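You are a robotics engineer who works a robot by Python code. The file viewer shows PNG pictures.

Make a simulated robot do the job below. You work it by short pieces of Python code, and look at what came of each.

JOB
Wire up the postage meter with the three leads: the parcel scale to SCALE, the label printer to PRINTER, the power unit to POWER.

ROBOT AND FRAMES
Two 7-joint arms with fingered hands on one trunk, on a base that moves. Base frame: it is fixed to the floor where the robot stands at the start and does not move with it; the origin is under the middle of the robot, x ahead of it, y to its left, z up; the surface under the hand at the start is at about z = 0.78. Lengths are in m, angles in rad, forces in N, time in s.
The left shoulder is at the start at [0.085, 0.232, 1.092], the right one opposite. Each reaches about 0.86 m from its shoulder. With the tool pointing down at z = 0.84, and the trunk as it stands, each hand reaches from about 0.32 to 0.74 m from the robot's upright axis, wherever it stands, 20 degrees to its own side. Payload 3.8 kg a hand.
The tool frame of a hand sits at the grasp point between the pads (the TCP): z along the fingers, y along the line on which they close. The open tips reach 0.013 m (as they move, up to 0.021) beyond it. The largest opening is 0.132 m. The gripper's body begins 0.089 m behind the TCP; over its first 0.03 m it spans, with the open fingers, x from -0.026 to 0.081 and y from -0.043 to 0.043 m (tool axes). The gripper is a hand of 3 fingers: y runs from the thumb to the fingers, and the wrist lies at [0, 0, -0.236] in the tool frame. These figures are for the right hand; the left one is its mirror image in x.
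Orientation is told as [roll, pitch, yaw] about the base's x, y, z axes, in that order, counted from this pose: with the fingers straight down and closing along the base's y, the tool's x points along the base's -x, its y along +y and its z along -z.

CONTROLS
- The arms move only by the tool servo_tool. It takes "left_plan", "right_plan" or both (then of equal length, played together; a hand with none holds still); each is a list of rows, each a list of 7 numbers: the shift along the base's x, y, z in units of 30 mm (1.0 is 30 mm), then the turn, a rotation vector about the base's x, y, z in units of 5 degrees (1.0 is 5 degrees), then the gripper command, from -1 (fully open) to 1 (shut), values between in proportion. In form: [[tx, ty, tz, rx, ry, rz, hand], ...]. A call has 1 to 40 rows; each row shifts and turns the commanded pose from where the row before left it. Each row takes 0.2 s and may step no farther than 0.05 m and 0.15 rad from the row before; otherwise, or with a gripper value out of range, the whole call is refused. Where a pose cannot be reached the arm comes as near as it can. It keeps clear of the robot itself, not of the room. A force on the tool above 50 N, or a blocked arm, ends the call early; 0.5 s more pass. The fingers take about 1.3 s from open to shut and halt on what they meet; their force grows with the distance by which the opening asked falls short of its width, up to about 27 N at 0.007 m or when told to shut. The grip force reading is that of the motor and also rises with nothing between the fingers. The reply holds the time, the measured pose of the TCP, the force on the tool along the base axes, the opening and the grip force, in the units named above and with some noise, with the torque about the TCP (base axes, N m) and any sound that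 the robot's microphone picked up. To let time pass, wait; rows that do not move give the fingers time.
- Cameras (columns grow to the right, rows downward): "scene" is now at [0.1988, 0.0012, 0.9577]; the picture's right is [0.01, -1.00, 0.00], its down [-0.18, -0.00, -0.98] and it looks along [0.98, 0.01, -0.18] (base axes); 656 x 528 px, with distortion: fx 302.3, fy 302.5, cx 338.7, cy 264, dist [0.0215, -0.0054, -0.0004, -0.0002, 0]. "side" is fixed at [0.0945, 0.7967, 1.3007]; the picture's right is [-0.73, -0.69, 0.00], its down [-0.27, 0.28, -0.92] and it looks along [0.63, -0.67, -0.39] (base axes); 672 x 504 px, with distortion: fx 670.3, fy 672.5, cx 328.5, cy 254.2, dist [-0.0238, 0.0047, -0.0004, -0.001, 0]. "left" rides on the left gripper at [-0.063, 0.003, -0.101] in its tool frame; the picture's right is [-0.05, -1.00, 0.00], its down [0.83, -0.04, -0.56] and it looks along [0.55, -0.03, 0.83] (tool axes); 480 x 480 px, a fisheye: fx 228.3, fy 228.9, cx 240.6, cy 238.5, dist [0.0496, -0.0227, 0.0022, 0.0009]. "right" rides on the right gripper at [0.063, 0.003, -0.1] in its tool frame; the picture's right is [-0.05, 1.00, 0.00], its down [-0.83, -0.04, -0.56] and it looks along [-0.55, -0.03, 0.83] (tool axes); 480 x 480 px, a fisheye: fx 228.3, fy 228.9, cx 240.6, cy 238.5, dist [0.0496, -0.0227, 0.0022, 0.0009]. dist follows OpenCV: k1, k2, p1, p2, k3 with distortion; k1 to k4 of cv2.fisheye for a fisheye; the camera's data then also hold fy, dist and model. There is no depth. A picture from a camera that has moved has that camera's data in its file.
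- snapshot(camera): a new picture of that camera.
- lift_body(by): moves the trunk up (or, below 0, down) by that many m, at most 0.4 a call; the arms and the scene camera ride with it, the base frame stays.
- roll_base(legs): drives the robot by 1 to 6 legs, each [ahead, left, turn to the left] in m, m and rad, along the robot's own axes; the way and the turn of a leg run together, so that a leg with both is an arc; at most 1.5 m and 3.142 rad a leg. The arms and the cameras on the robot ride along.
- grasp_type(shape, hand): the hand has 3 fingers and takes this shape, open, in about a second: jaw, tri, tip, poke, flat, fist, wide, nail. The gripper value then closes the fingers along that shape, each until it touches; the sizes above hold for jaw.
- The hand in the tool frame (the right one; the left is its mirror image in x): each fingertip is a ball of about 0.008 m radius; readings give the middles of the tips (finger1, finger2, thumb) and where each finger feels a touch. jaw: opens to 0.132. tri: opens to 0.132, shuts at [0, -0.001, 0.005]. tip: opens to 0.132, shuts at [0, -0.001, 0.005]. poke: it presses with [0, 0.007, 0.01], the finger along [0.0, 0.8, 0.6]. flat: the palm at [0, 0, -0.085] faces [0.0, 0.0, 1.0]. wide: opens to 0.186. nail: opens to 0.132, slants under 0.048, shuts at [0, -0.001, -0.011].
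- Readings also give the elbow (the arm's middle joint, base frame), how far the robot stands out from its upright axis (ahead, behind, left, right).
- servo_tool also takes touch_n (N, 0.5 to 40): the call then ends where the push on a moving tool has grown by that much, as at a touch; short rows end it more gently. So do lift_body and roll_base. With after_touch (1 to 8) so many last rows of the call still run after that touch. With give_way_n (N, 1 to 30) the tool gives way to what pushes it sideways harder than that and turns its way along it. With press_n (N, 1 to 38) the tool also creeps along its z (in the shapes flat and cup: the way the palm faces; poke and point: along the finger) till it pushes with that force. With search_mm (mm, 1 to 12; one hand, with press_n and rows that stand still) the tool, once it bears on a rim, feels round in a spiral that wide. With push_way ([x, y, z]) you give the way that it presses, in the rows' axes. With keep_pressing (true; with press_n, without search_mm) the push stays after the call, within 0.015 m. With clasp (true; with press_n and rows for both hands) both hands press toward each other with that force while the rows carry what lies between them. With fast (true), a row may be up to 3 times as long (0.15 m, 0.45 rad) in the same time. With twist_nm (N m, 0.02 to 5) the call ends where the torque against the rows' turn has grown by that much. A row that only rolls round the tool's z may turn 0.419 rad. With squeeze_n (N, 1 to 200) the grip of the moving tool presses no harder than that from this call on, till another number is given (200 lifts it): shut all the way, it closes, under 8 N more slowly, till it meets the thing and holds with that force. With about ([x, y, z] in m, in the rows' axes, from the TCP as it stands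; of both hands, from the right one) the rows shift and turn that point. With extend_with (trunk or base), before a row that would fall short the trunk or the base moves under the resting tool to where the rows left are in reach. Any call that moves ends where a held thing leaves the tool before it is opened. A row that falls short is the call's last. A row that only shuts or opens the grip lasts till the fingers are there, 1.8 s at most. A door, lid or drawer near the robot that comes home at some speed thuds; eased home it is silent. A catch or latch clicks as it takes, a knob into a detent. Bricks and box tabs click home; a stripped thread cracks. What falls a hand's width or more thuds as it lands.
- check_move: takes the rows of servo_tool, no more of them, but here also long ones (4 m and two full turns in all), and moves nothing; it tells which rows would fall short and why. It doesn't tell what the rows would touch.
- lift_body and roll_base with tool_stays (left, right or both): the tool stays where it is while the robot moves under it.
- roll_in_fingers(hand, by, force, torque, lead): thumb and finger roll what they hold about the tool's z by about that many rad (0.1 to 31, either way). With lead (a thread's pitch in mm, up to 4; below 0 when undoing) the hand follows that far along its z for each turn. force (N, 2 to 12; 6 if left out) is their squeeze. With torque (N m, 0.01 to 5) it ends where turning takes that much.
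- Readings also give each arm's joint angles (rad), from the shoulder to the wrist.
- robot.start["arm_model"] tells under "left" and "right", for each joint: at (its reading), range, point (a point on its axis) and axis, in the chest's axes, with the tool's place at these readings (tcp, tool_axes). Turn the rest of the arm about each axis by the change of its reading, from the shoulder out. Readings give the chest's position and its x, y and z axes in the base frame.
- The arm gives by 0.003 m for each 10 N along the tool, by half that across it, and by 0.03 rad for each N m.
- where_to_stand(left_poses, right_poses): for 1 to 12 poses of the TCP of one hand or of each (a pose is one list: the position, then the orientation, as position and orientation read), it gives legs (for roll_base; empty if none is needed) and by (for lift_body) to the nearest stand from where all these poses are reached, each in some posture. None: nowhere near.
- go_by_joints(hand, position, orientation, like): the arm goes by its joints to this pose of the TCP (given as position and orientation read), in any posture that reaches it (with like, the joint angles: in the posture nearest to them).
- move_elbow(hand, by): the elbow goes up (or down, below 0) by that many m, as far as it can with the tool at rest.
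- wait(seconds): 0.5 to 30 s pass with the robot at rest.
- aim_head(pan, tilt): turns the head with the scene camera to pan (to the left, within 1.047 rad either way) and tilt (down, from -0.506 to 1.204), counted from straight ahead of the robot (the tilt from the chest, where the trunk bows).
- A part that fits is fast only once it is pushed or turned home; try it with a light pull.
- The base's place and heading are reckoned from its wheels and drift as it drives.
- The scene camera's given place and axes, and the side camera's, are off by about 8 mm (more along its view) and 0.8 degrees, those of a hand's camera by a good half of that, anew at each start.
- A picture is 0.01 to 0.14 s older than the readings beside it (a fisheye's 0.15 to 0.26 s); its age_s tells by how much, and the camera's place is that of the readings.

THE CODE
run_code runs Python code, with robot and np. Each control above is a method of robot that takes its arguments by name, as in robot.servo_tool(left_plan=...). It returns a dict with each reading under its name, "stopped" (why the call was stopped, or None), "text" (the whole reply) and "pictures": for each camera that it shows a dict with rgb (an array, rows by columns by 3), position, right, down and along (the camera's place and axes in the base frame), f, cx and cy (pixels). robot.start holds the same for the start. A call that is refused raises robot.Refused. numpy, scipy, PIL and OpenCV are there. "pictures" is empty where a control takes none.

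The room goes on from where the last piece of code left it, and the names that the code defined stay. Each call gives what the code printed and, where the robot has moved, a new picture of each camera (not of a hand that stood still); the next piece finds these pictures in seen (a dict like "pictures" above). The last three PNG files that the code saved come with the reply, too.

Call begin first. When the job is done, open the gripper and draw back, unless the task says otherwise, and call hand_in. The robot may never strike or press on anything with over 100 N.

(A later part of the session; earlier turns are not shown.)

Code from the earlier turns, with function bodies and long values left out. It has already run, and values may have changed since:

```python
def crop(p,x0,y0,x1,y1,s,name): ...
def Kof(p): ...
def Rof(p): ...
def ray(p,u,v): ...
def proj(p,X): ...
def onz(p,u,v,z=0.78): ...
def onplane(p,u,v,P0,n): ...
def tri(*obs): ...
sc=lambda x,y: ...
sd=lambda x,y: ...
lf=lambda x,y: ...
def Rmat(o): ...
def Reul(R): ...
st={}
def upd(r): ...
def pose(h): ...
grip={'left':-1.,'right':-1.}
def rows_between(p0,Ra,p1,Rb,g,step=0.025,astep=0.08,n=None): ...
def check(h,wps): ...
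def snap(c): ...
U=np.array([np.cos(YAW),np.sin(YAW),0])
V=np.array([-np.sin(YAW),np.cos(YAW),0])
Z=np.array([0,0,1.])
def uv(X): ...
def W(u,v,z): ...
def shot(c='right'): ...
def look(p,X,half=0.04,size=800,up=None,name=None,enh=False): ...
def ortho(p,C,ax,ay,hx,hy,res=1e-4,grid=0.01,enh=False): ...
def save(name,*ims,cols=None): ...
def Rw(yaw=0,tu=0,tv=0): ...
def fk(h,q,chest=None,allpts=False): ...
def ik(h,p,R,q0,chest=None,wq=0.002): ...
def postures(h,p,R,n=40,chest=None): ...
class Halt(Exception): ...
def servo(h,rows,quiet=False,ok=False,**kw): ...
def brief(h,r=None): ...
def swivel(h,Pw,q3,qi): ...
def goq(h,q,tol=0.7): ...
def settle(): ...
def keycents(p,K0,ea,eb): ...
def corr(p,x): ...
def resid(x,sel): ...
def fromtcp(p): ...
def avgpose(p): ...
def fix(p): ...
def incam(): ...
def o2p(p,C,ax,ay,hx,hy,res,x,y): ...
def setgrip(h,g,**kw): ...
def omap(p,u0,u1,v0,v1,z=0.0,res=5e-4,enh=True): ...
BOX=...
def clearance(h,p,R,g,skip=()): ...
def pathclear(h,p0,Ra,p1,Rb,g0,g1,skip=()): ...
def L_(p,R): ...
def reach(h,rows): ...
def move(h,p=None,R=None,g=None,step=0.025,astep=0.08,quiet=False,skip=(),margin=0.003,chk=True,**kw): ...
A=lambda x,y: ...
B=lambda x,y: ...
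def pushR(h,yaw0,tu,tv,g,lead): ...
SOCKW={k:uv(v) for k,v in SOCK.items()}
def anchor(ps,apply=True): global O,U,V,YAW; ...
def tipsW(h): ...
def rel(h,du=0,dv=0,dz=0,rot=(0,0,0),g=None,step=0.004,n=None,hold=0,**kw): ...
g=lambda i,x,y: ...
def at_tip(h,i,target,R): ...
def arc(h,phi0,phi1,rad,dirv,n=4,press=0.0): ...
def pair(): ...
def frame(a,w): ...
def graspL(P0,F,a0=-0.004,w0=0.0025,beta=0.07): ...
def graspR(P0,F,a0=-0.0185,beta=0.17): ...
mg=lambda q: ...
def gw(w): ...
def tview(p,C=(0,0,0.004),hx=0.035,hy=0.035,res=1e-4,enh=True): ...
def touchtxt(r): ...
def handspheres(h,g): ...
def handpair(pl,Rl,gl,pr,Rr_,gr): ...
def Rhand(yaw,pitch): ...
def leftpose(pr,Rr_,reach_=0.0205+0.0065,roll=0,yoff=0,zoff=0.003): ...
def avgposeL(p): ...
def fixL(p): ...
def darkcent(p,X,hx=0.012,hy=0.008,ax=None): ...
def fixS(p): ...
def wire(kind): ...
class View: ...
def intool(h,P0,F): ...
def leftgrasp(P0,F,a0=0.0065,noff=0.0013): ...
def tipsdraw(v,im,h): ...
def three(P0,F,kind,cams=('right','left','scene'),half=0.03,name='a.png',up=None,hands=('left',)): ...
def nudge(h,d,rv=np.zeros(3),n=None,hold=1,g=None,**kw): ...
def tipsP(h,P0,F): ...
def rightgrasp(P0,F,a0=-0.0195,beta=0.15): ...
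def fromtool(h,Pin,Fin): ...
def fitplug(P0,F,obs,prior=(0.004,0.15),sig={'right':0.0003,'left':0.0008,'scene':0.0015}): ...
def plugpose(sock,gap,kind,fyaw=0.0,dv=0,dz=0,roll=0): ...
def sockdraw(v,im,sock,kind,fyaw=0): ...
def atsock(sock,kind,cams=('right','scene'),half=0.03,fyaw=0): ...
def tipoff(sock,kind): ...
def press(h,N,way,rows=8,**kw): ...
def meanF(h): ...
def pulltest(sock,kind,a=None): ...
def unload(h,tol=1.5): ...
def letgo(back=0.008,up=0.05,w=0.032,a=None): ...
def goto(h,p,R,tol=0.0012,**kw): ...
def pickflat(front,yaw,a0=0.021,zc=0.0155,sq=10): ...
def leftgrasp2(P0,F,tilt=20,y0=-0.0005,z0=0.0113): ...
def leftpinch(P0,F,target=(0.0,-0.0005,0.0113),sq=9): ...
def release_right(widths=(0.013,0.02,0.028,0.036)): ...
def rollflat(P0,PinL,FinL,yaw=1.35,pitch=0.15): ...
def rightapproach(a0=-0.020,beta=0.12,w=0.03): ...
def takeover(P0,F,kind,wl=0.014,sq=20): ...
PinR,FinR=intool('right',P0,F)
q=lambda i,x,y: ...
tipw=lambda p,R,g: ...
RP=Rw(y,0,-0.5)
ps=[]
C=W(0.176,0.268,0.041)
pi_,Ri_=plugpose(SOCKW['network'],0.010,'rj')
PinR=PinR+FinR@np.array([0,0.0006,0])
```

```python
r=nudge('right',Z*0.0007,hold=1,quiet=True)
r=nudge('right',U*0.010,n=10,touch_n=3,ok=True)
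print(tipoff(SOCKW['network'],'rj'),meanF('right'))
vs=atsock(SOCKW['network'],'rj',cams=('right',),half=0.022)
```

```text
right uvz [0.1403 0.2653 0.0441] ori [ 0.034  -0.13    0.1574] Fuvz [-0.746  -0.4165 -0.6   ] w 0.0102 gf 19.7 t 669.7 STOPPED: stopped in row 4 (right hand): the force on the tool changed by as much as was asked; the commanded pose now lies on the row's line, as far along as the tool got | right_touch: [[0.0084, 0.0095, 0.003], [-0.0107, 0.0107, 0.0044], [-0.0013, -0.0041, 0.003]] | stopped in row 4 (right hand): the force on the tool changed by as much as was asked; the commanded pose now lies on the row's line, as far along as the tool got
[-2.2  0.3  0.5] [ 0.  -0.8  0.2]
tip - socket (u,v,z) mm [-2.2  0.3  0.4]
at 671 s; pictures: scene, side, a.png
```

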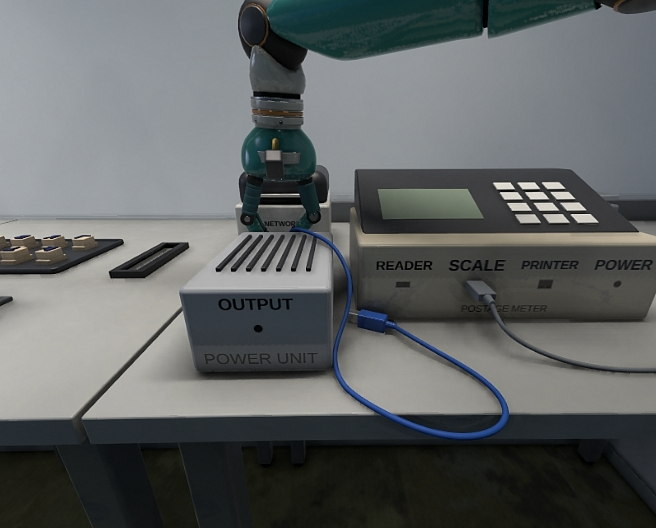

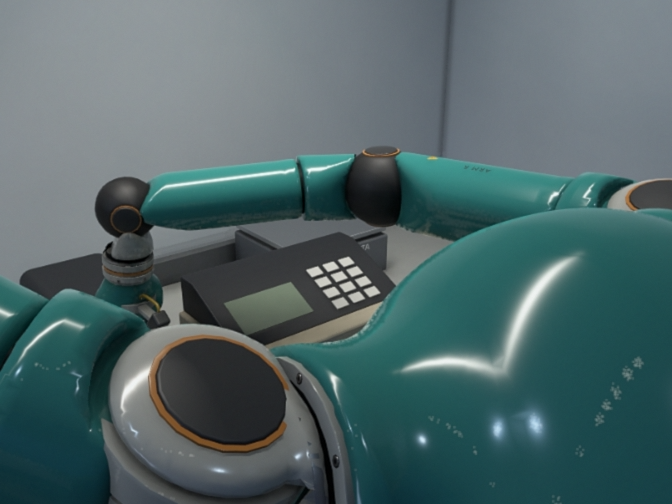

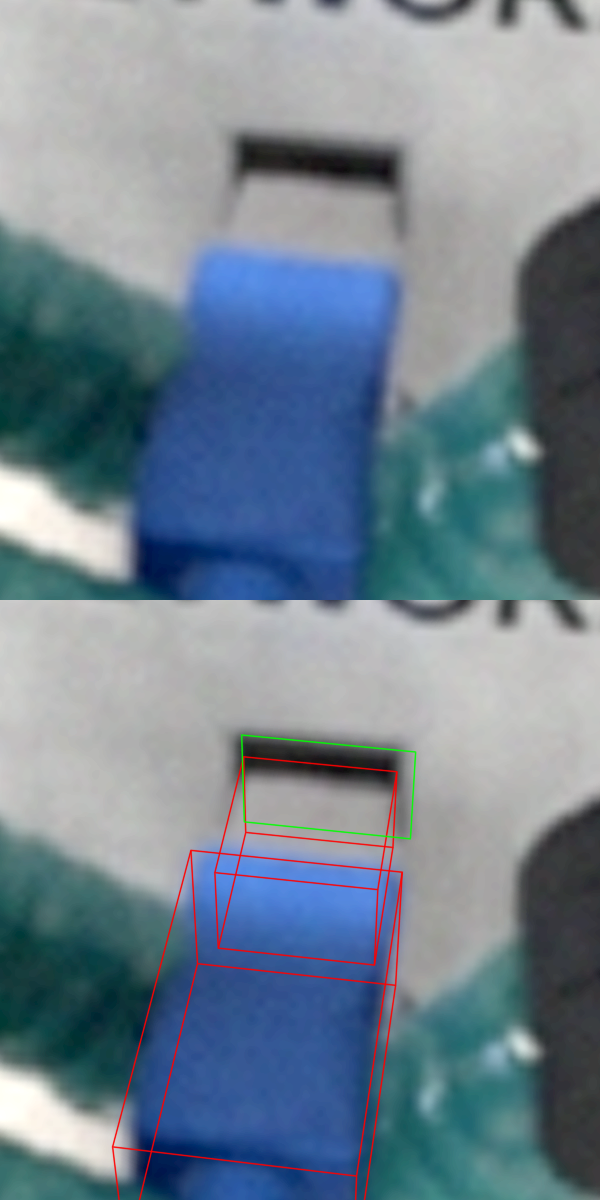

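```python
r=press('right',10,U,rows=5,search_mm=3)
print([l for l in r['text'].split('\n') if 'heard' in l or 'search' in l or 'felt' in l or 'sank' in l],tipoff(SOCKW['network'],'rj'),meanF('right'))
vs=atsock(SOCKW['network'],'rj',cams=('right',),half=0.03)
```

```text
right uvz [0.1516 0.2652 0.0466] ori [ 0.023  -0.116   0.1584] Fuvz [-4.4941 -0.3777 -0.1   ] w 0.0093 gf 19.9 t 688.2 STOPPED: stopped in row 5 (right hand): it sank and bears again, or is held from two sides; the commanded pose is now the measured one | left_mean force: [-0.01, 0.0, 0.02] | right_mean force: [-6.07, 0.05, 0.79] | right_touch: [[0.0095, 0.01, 0.0029], [-0.0112, 0.0097, 0.0047], [-0.0008, -0.0041, 0.0027]] | the right tool went since the first touch: [0.0056, -0.0005, 0.0018] | stopped in row 5 (right hand): it sank and bears again, or is held from two sides; the commanded pose is now the measured one
['stopped in row 5 (right hand): it sank and bears again, or is held from two sides; the commanded pose is now the measured one'] [9.1 0.2 2.5] [-3.2 -0.8  0.3]
tip - socket (u,v,z) mm [9.1 0.2 2.5]
at 689 s; pictures: scene, right, side, a.png
```

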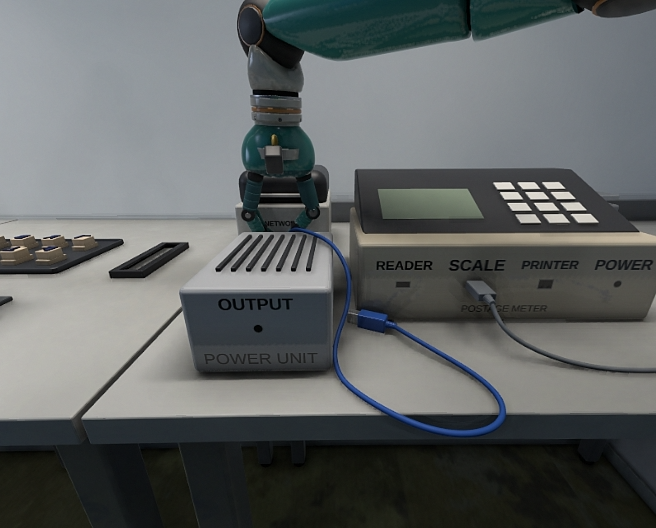

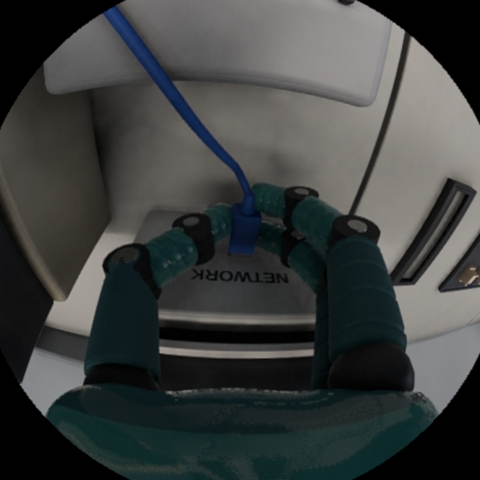

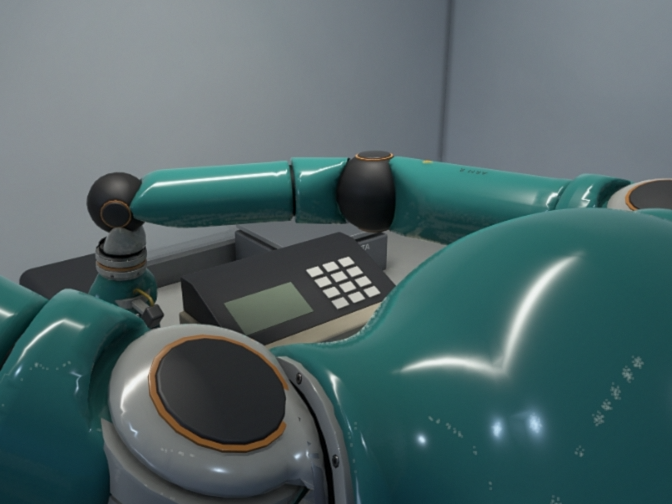

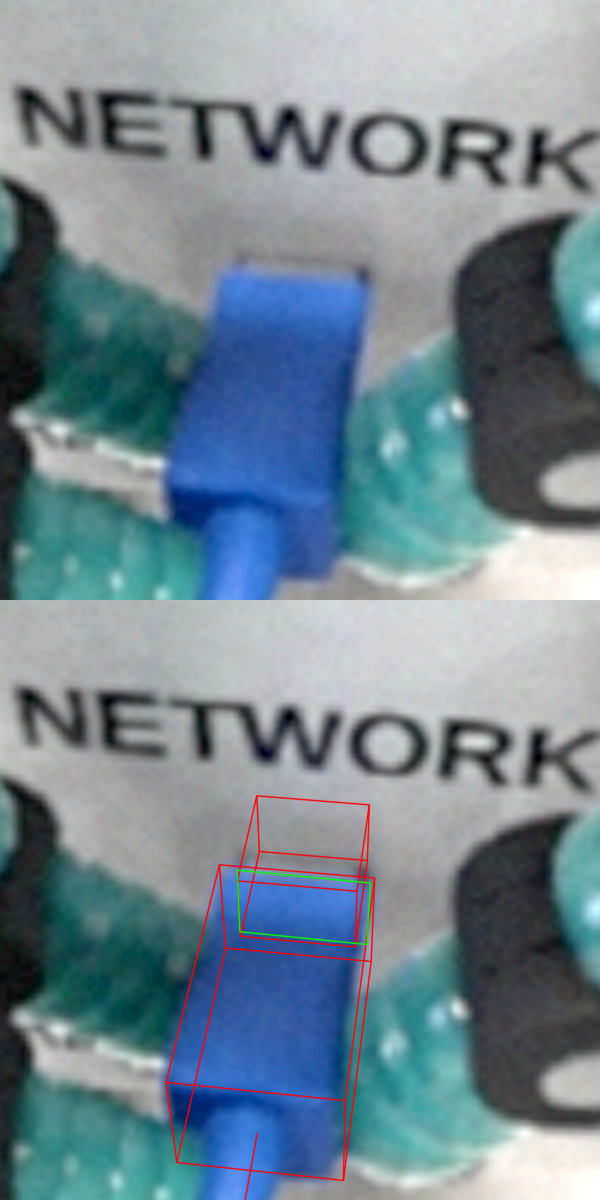

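```python
r=press('right',12,U,rows=10)
print([l for l in r['text'].split('\n') if 'heard' in l or 'sound' in l],tipoff(SOCKW['network'],'rj'),meanF('right'))
vs=atsock(SOCKW['network'],'rj',cams=('right',),half=0.03)
```

```text
right uvz [0.1553 0.2661 0.0476] ori [ 0.026  -0.112   0.1604] Fuvz [-9.222   0.1194 -0.3   ] w 0.0093 gf 20.1 t 691.1 | left_mean force: [0.15, -0.19, -0.17] | right_mean force: [-9.23, 0.32, -0.09] | right_touch: [[0.0093, 0.0095, 0.0041], [-0.0118, 0.0098, 0.0052], [-0.001, -0.0034, 0.003]]
[] [12.7  1.1  3.4] [-8.3 -0.7  0.9]
tip - socket (u,v,z) mm [12.7  1.1  3.4]
at 692 s; pictures: scene, right, side, a.png
```

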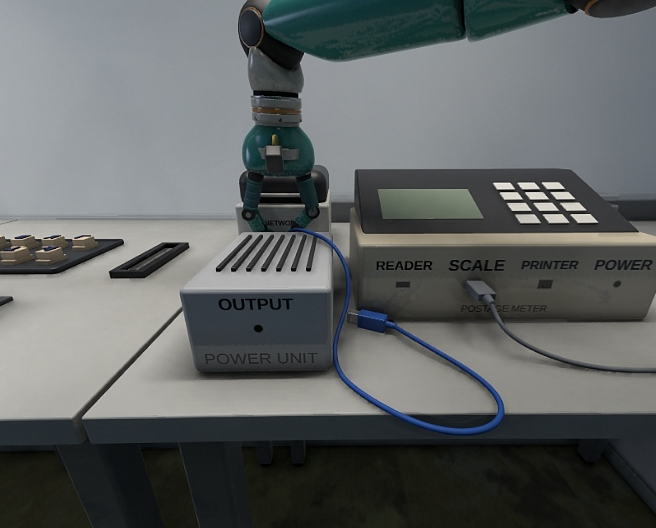

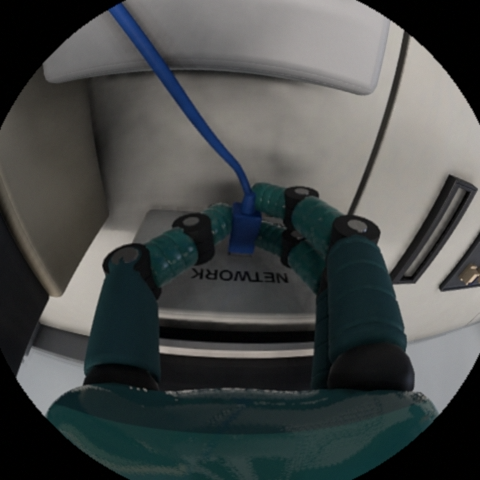

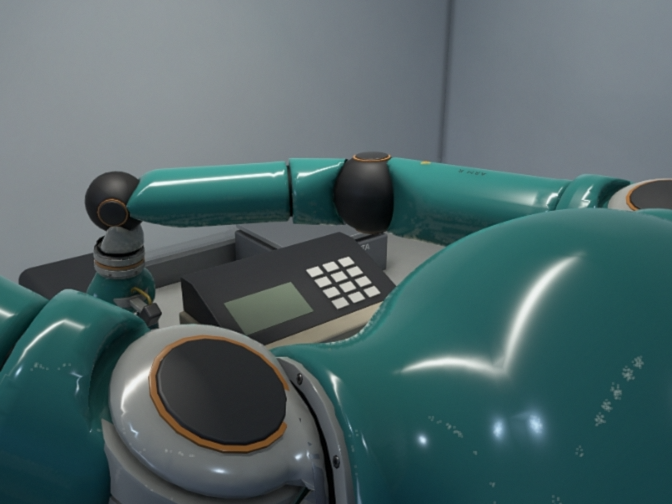

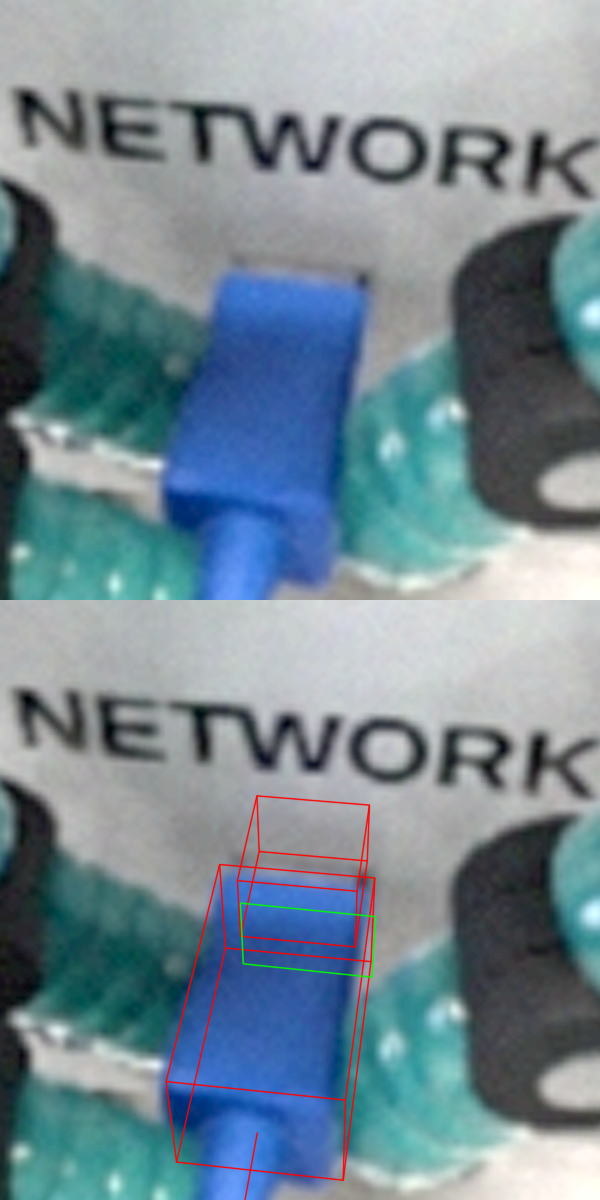

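```python
unload('right');print(meanF('right'),tipoff(SOCKW['network'],'rj'))
pr=fix(shot())
BOX['printer']=[0.181,0.372,0.198,0.34,0.138]
RB=Rw(0.0,-0.45,-0.25)
pB=W(0.25,0.305,0.175)
print(handpair(pB-Z*0.03,RB,0.8,*pose('right'),gw(0.011)),clearance('left',pB,RB,0.8))
r=move('left',W(0.2,0.38,0.27),RB,g=0.85)
r=goto('left',pB,RB,step=0.012)
pL=fixL(shot('left'))
save('a.png',omap(pL,0.12,0.42,0.15,0.42,0.138,0.0004))
```

```text
unloaded [ 2.3  0.2 -0.6]
[ 2.3 -0.3 -0.9] [11.8  1.3  2.2]
0.03894188199182118 (np.float64(0.01543030833651677), 'printer', array([0.012, 0.015, 0.004]))
left uvz [0.1992 0.3795 0.2701] ori [-0.461  -0.237   0.0514] Fuvz [-0.3505 -0.3566  0.9   ] w 0.0098 gf 0.0 t 700.6 | right_touch: [[0.0088, 0.0097, 0.0031], [-0.011, 0.0104, 0.0053], [-0.0009, -0.0049, 0.003]]
left uvz [0.2499 0.3034 0.1752] ori [-0.46   -0.245   0.0624] Fuvz [-0.0239 -0.5093  0.7   ] w 0.0098 gf 0.0 t 704.3 | left_mean force: [0.14, 0.21, -0.03] | right_mean force: [-2.25, 0.67, 0.33] | right_touch: [[0.0093, 0.0102, 0.0031], [-0.0111, 0.0097, 0.005], [-0.0009, -0.0029, 0.0027]]
at 704 s; pictures: scene, left, side, a.png
```

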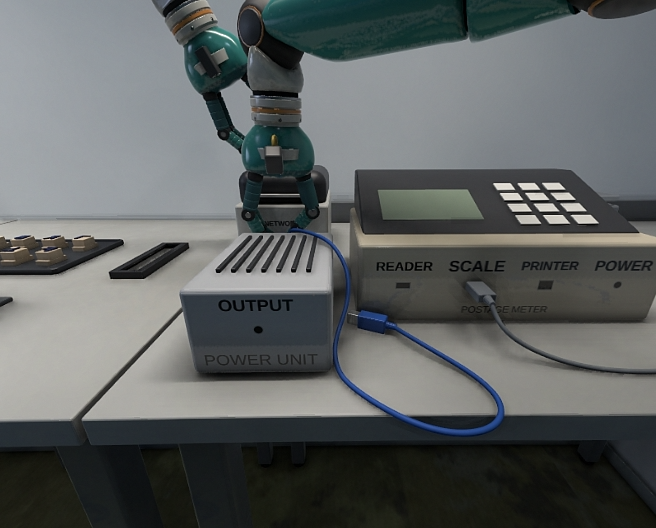

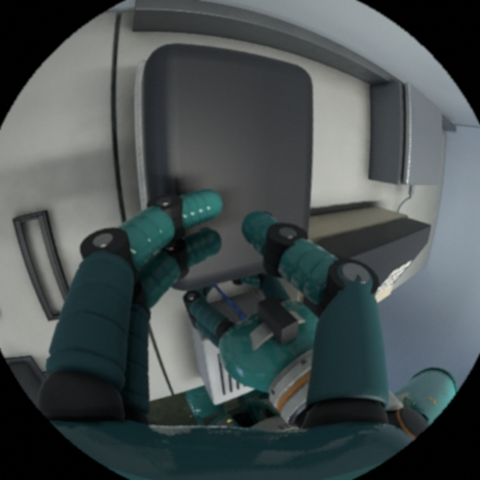

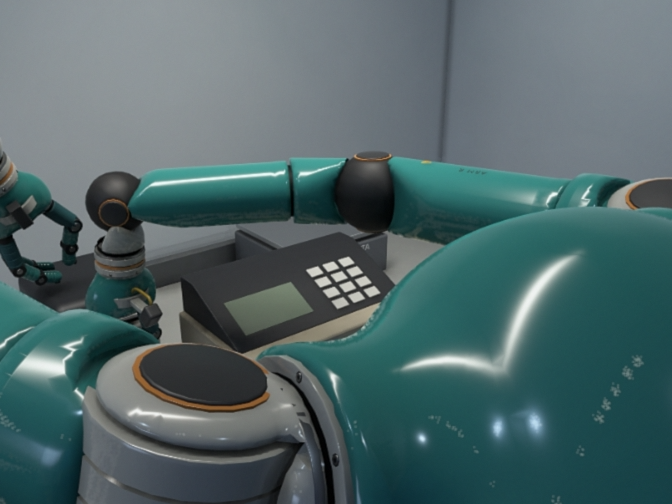

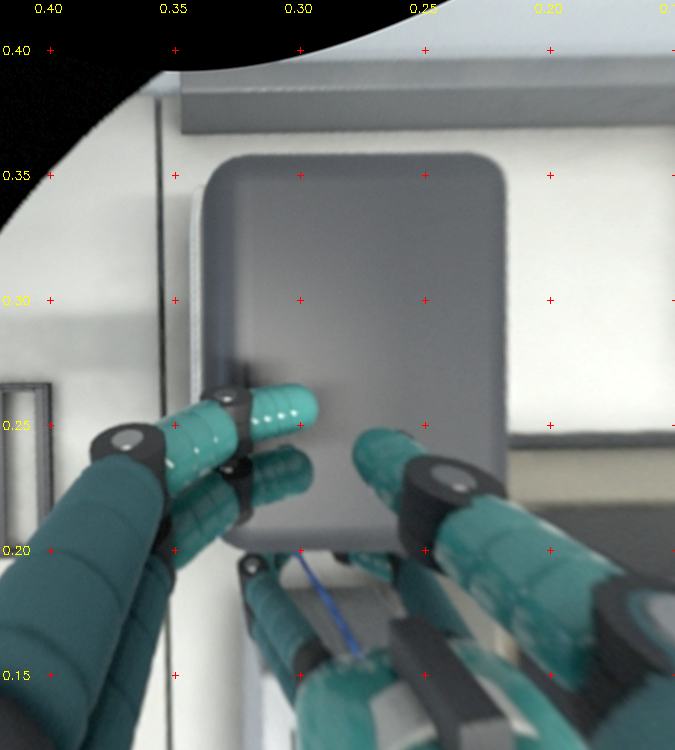

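```python
RB=Rw(0.0,-0.3,-0.15);pB=W(0.265,0.295,0.165)
print(handpair(pB-Z*0.02,RB,0.8,*pose('right'),gw(0.011)))
r=move('left',pB,RB,step=0.01,quiet=True)
r=nudge('left',-Z*0.03,n=10,touch_n=3,ok=True)
r=press('left',14,-Z,rows=8,keep_pressing=True)
print(meanF('right'),meanF('left') if False else '',tipoff(SOCKW['network'],'rj'))
```

```text
0.04182812156368012
left uvz [0.266  0.2948 0.1574] ori [-0.307  -0.151   0.0184] Fuvz [0.8898 0.1349 1.1   ] w 0.0097 gf 0.1 t 706.8 STOPPED: stopped in row 5 (left hand): the force on the tool changed by as much as was asked; the commanded pose now lies on the row's line, as far along as the tool got | left_touch: [-, [0.0161, 0.0109, 0.0137], -] | right_touch: [[0.0086, 0.0108, 0.0032], [-0.0109, 0.0111, 0.0053], [-0.0008, -0.0032, 0.0029]] | stopped in row 5 (left hand): the force on the tool changed by as much as was asked; the commanded pose now lies on the row's line, as far along as the tool got
left uvz [0.2647 0.2967 0.1544] ori [-0.31   -0.151   0.0214] Fuvz [ 0.3324  2.4778 15.7   ] w 0.0108 gf 0.1 t 708.9 | left_mean force: [1.15, 2.62, 11.64] | left_still pressing with: 14 | left_touch: [[-0.0077, 0.0127, 0.0136], [0.0161, 0.0075, 0.0119], -] | right_mean force: [0.62, 0.21, -0.12] | right_touch: [[0.0093, 0.01, 0.0027], [-0.011, 0.0102, 0.004], [-0.0008, -0.0029, 0.0024]]
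[ 1.8  1.3 -0.2]  [10.2  2.4  2.9]
at 710 s; pictures: scene, left, side
```

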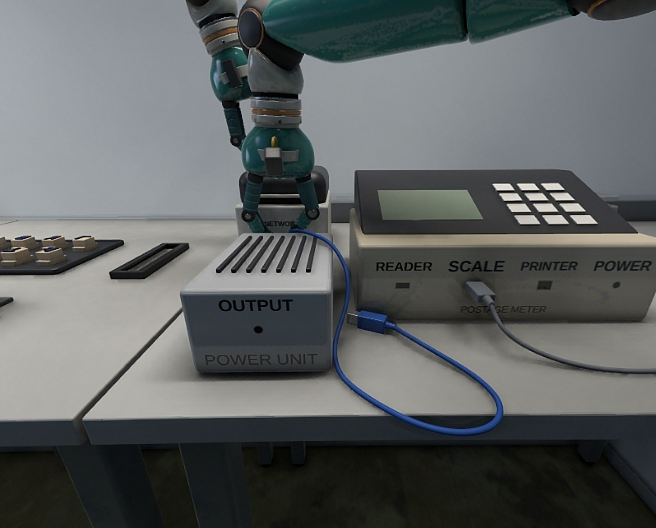

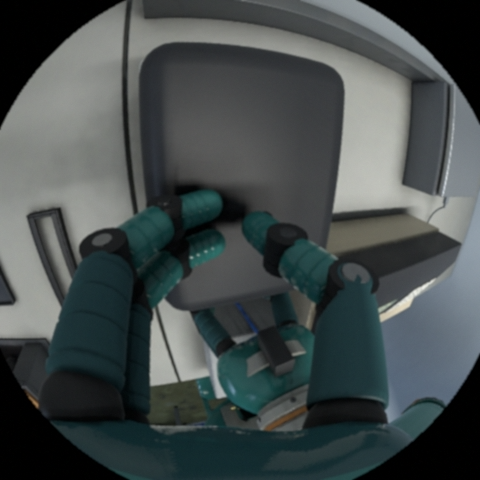

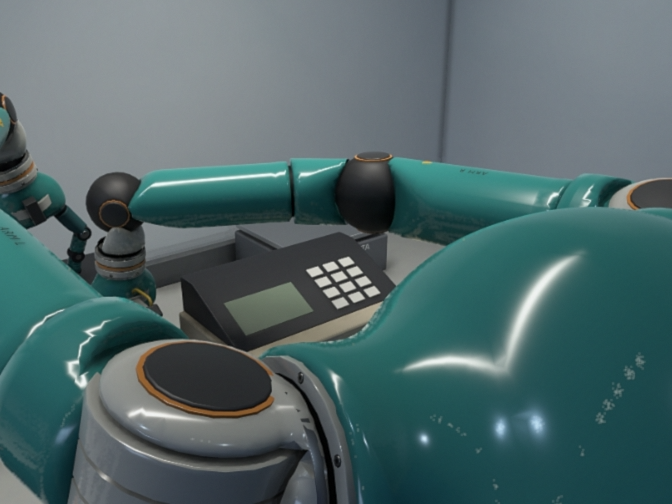

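```python
heard=lambda r:[l for l in r['text'].split('\n') if 'heard' in l or 'sound' in l]
r=press('right',16,U,rows=6)
print(heard(r),tipoff(SOCKW['network'],'rj'),st['right_wrist_torque'],st['left_ft_force'])
vs=atsock(SOCKW['network'],'rj',cams=('right',),half=0.03)
```

```text
right uvz [0.1538 0.2675 0.0472] ori [ 0.023  -0.109   0.1664] Fuvz [-14.9385  -2.871    0.    ] w 0.0094 gf 19.9 t 711.0 | left_mean force: [1.8, -2.29, 13.77] | left_still pressing with: 14 | left_touch: [-, [0.0151, 0.0125, 0.0158], -] | right_mean force: [-13.85, -0.41, -0.13] | right_touch: [[0.0088, 0.0112, 0.0037], [-0.0108, 0.0102, 0.005], [-0.001, -0.004, 0.0026]]
[] [11.3  2.7  2.9] [-0.01, 0.02, 0.05] [0.9, -2.4, 13.9]
tip - socket (u,v,z) mm [11.3  2.7  2.9]
at 711 s; pictures: scene, side, a.png
```

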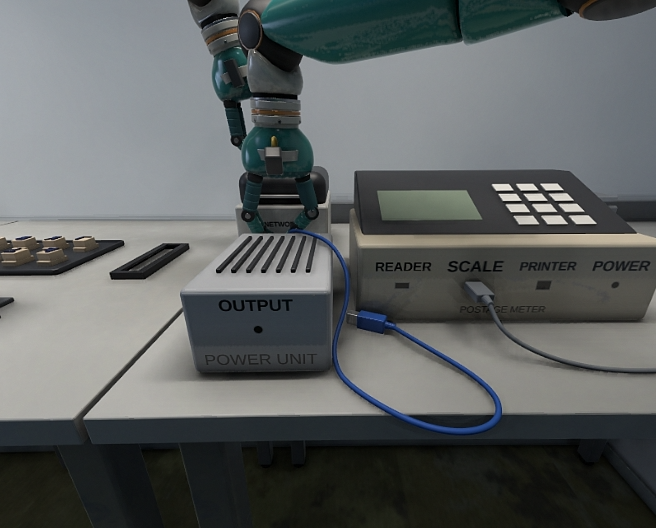

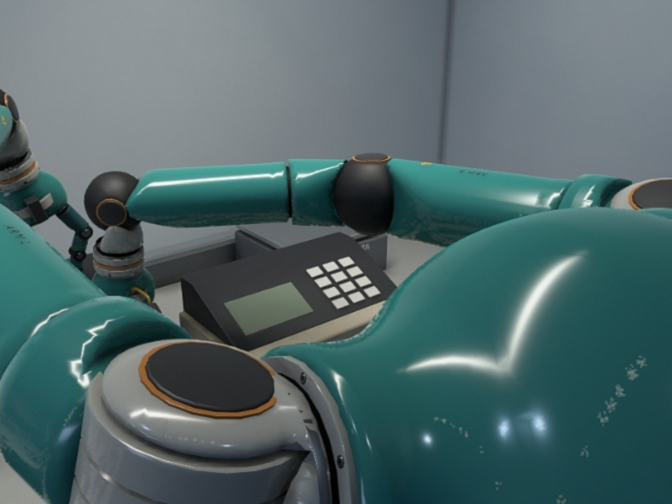

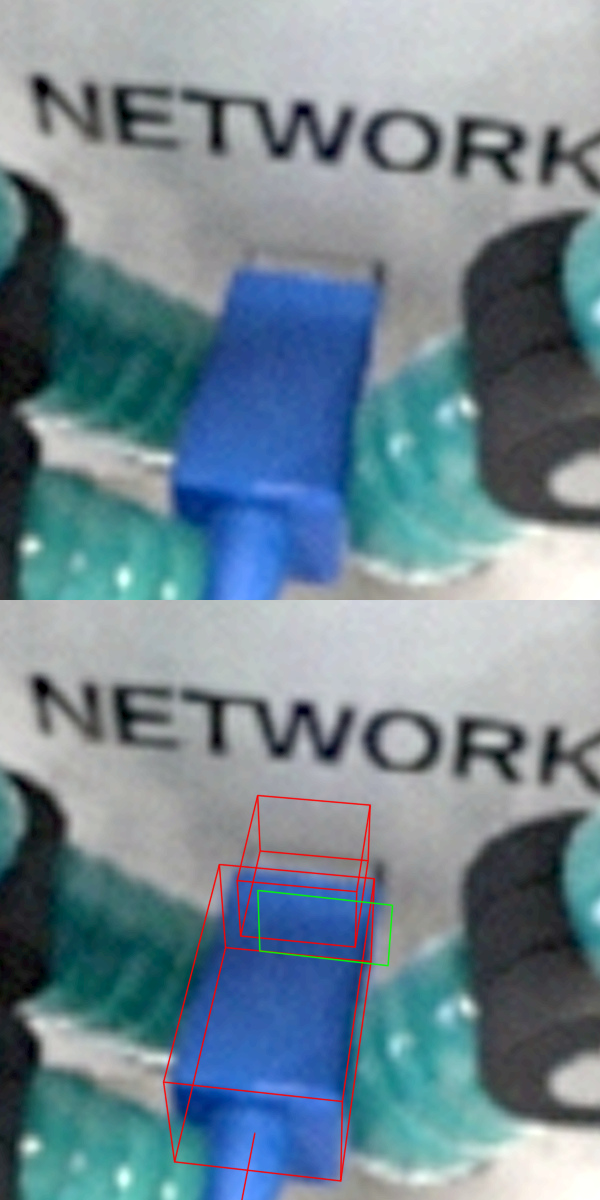

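```python
def rock(h,N,amp=2.5,ab=0.027,a=None):
    a=U if a is None else a;b=np.cross(Z,a)
    seq=[b,-b,-b,b,Z,-Z,-Z,Z]
    rows=[[0,0,0,*(np.array(s)*amp/5/2),grip[h]] for s in seq for _ in range(2)]+[[0,0,0,0,0,0,grip[h]]]*3
    return servo(h,rows,press_n=N,push_way=[float(x) for x in a],about=[float(x) for x in a*ab],ok=True)
r=nudge('right',-V*0.0008,quiet=True,ok=True)
r=rock('right',15)
print(heard(r),tipoff(SOCKW['network'],'rj'),st['right_wrist_torque'],st['left_ft_force'])
vs=atsock(SOCKW['network'],'rj',cams=('right',),half=0.03)
```

```text
right uvz [0.1558 0.268  0.0458] ori [ 0.022  -0.104   0.1684] Fuvz [-15.9003  -1.1962  -0.4   ] w 0.0093 gf 20.1 t 716.1 | left_mean force: [2.02, -2.29, 14.65] | left_still pressing with: 14 | left_touch: [-, [0.0163, 0.0126, 0.0137], -] | right_mean force: [-14.26, 1.13, -0.06] | right_touch: [[0.0089, 0.0114, 0.0037], [-0.0108, 0.0095, 0.0053], [-0.0018, -0.0034, 0.0028]]
[] [13.2  3.3  1.3] [-0.03, 0.04, 0.04] [2.1, -2.8, 14.3]
tip - socket (u,v,z) mm [13.2  3.3  1.3]
at 716 s; pictures: scene, side, a.png
```

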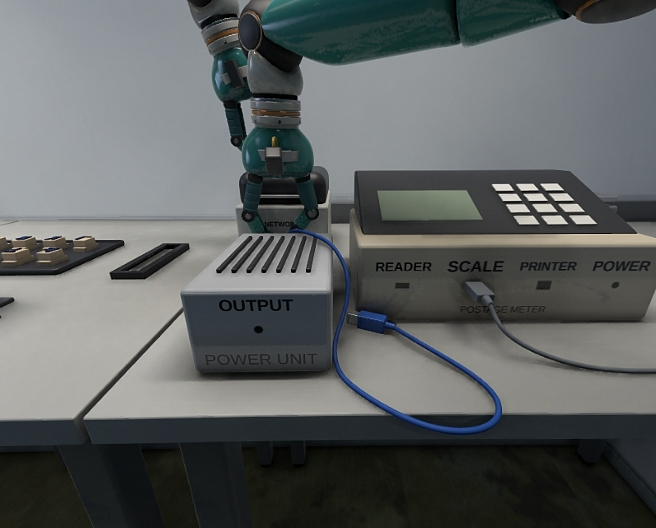

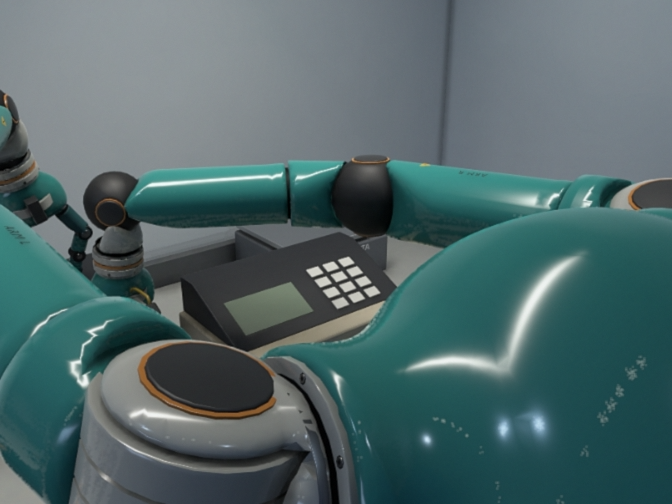

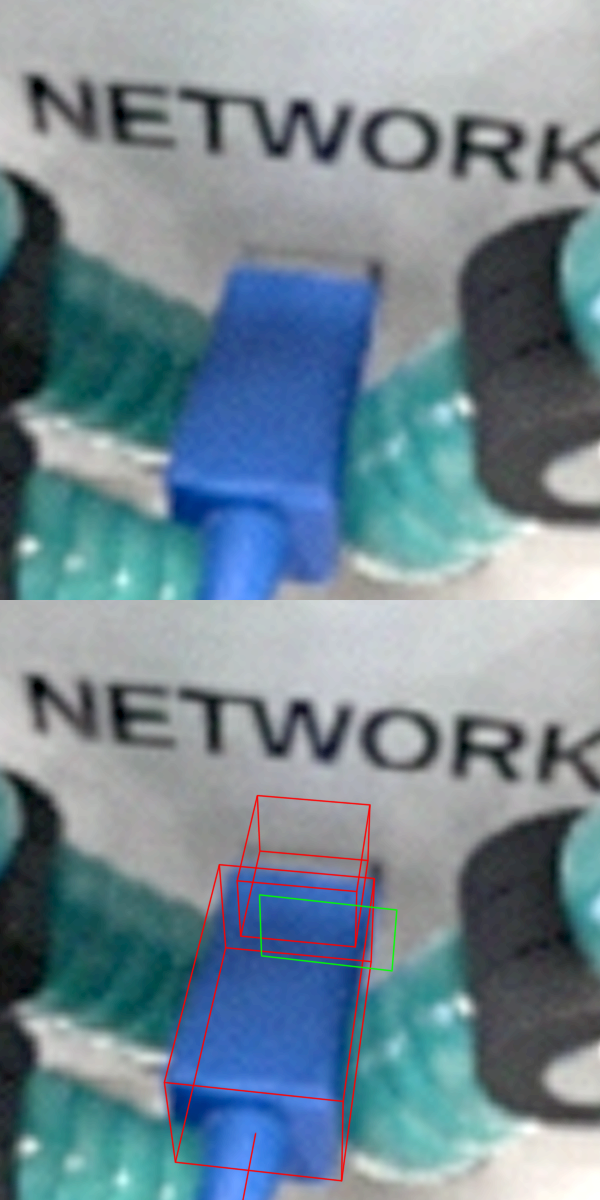

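```python
r=press('left',20,-Z,rows=4,keep_pressing=True)
r=press('right',22,U,rows=7)
print(heard(r),tipoff(SOCKW['network'],'rj'),st['right_wrist_torque'],st['left_ft_force'])
vs=atsock(SOCKW['network'],'rj',cams=('right',),half=0.03)
```

```text
left uvz [0.2646 0.2949 0.1563] ori [-0.308  -0.154   0.0224] Fuvz [ 2.7355 -0.698  19.8   ] w 0.0105 gf 0.0 t 717.2 | left_mean force: [3.24, -1.09, 17.49] | left_still pressing with: 20 | left_touch: [-, [0.0161, 0.0103, 0.0131], -] | right_mean force: [-15.27, 1.3, -0.09] | right_touch: [[0.0088, 0.0114, 0.0034], [-0.0112, 0.0103, 0.0047], [-0.0009, -0.0029, 0.0032]]
right uvz [0.1556 0.2677 0.0474] ori [ 0.024  -0.102   0.1714] Fuvz [-21.7666  -3.1979   0.    ] w 0.0093 gf 20.0 t 718.9 | left_mean force: [4.17, -0.69, 20.12] | left_still pressing with: 20 | left_touch: [-, [0.0163, 0.0106, 0.0148], -] | right_mean force: [-21.07, 1.1, -0.16] | right_touch: [[0.0092, 0.011, 0.0043], [-0.0114, 0.0101, 0.0052], [-0.0015, -0.0036, 0.0034]]
[] [13.   3.1  2.8] [0.0, 0.06, 0.1] [4.1, -0.8, 20.1]
tip - socket (u,v,z) mm [13.   3.1  2.8]
at 719 s; pictures: scene, side, a.png
```

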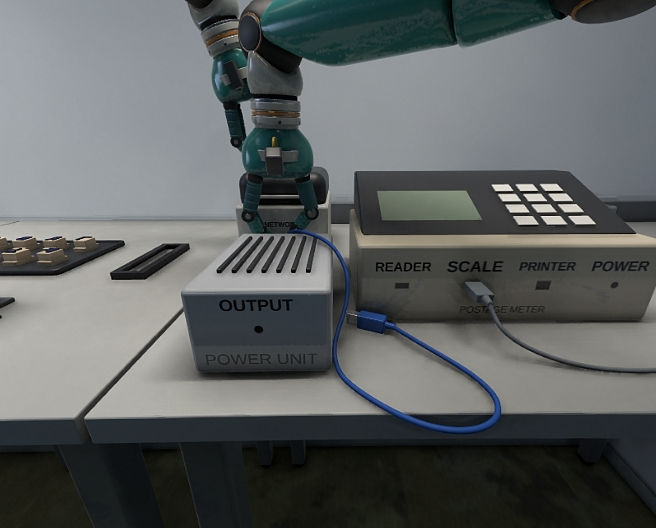

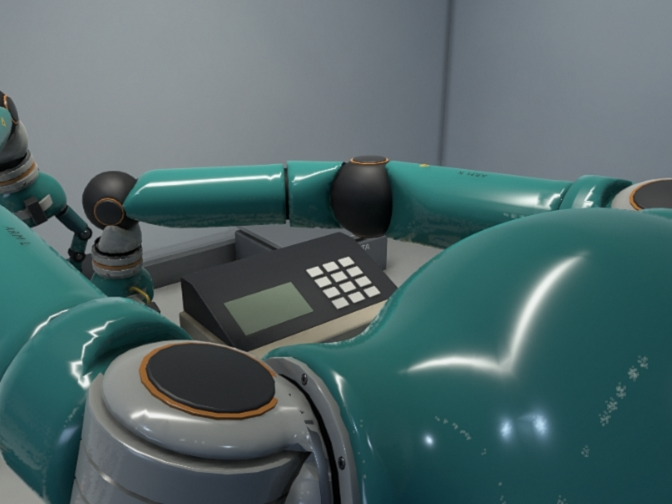

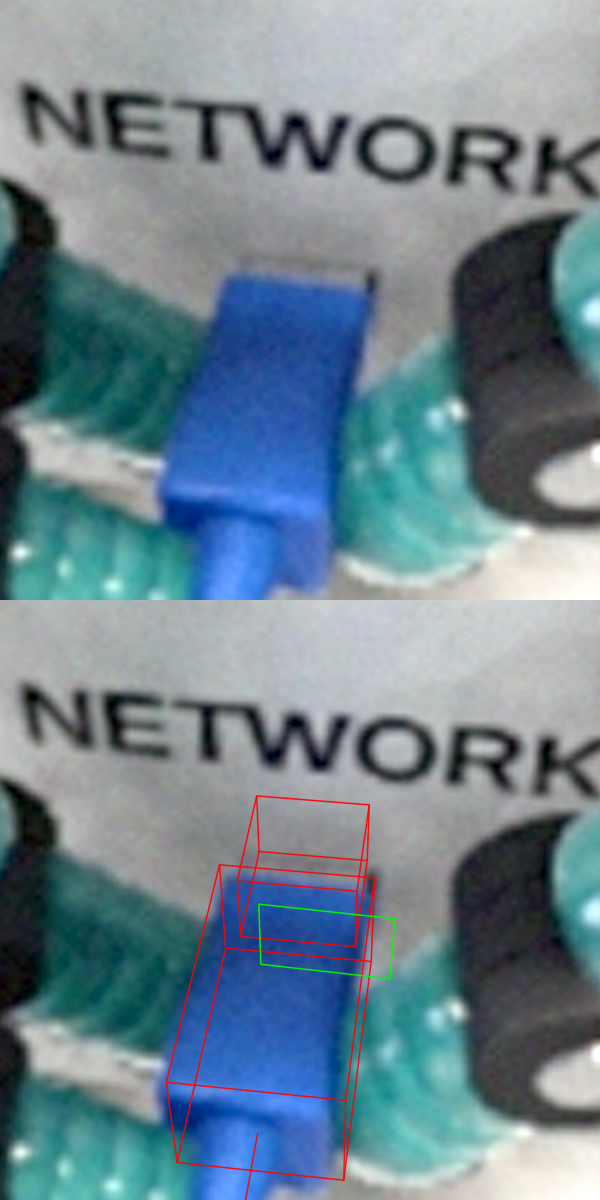

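```python
ims=[]
def plugview(half=0.018):
    P0,F=fromtool('right',PinR,FinR);return View(fix(shot()),P0+F[:,0]*0.002,half=half,up=Z).im
ims.append(plugview())
r=nudge('right',-U*0.005+V*0.0,n=3,quiet=True,ok=True);print(meanF('right'),tipoff(SOCKW['network'],'rj'))
for i in range(7):
    r=nudge('right',-U*0.001,quiet=True,ok=True);f=meanF('right');print('pull',f,tipoff(SOCKW['network'],'rj'),heard(r))
    if f[0]>1 or i==0: ims.append(plugview())
    if f[0]>5:break
save('a.png',*ims,cols=3)
```

```text
[-10.4  -0.2  -0.8] [12.6  2.6  3.1]
pull [-9.6 -0.  -0.2] [12.1  1.1  0.8] []
pull [-6.6  1.6  1.3] [12.   0.8  0.8] []
pull [-7.   0.8  0.1] [12.   0.8  0.8] []
pull [-3.4  1.6  0.1] [11.9  0.9  0.9] []
pull [-1.4  2.  -0.3] [11.1  3.5  3.3] []
pull [0.7 2.  0.3] [11.   3.2  3.4] []
pull [ 2.5  2.8 -1. ] [11.9  0.4  2.4] []
at 730 s; pictures: scene, side, a.png
```

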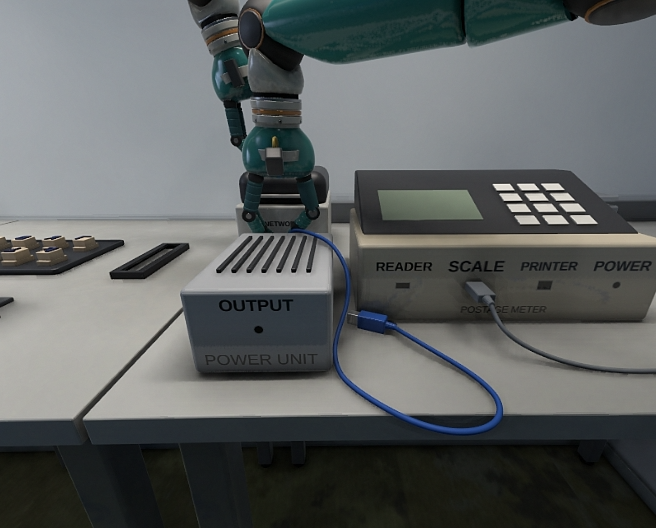

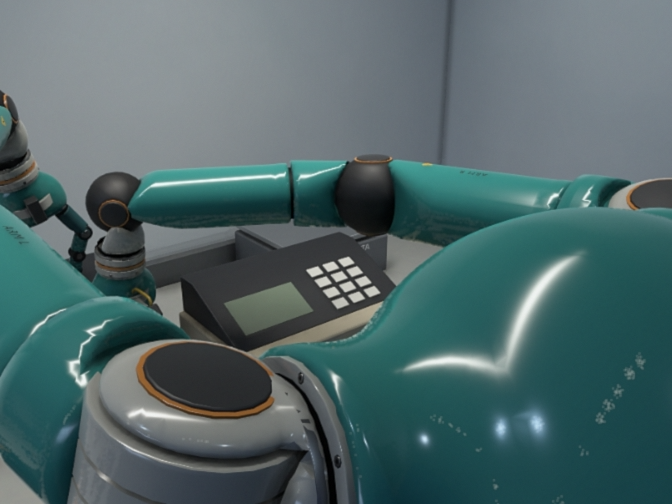

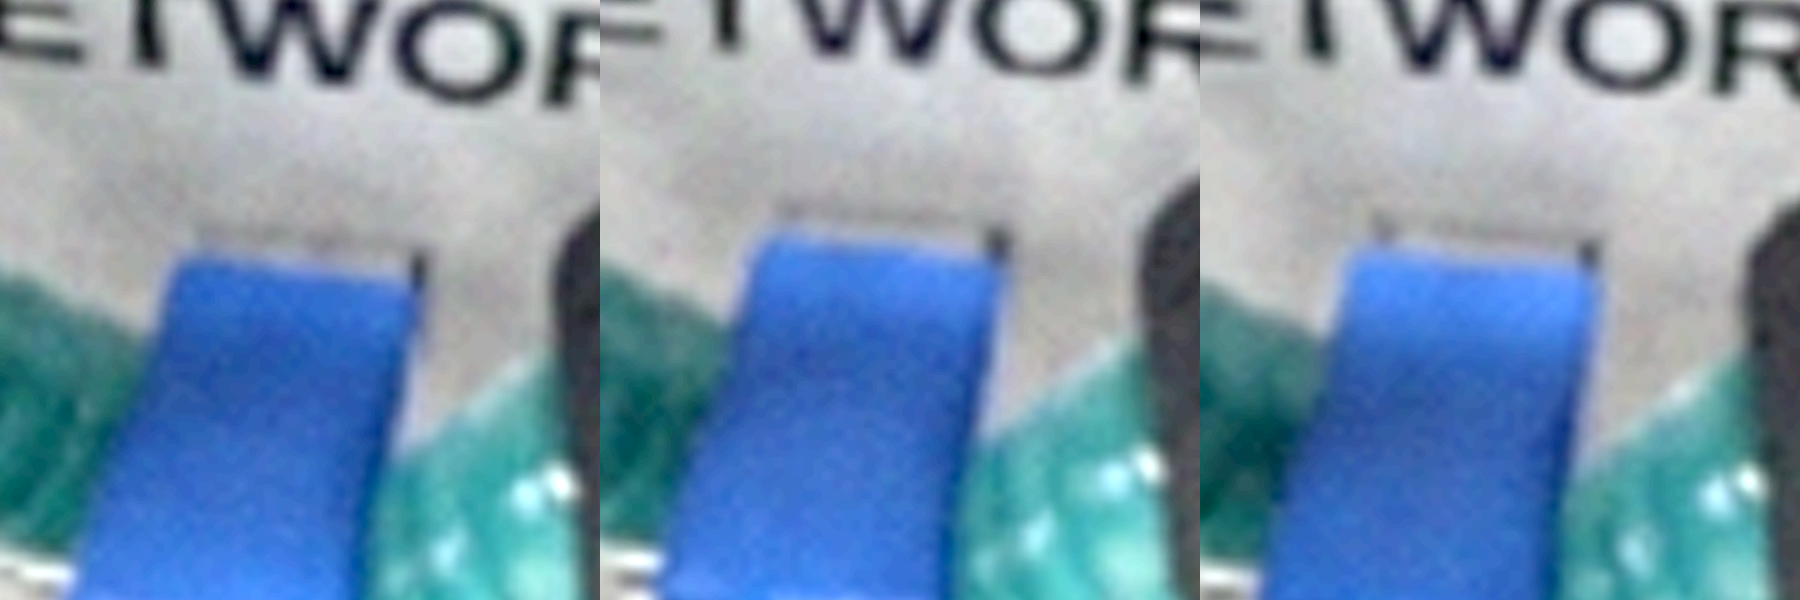

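```python
ims=[]
r=nudge('right',V*0.0008,quiet=True,ok=True)
for i in range(5):
    r=nudge('right',-U*0.0008,quiet=True,ok=True);f=meanF('right');print('pull',f,tipoff(SOCKW['network'],'rj'),heard(r),st['right_wrist_torque'])
    ims.append(plugview())
    if f[0]>6:break
save('a.png',*ims,cols=3)
```

```text
pull [ 3.7  2.3 -0.5] [11.7  0.4  2.5] [] [-0.01, -0.03, 0.06]
pull [3.  2.6 0.7] [11.7  0.4  2.5] [] [-0.03, 0.0, 0.0]
pull [6.  3.  0.1] [11.4  0.1  2.7] [] [0.0, -0.02, -0.01]
pull [8.6 3.5 0.1] [11.4  0.4  3.6] [] [-0.03, -0.06, -0.03]
at 737 s; pictures: scene, side, a.png
```

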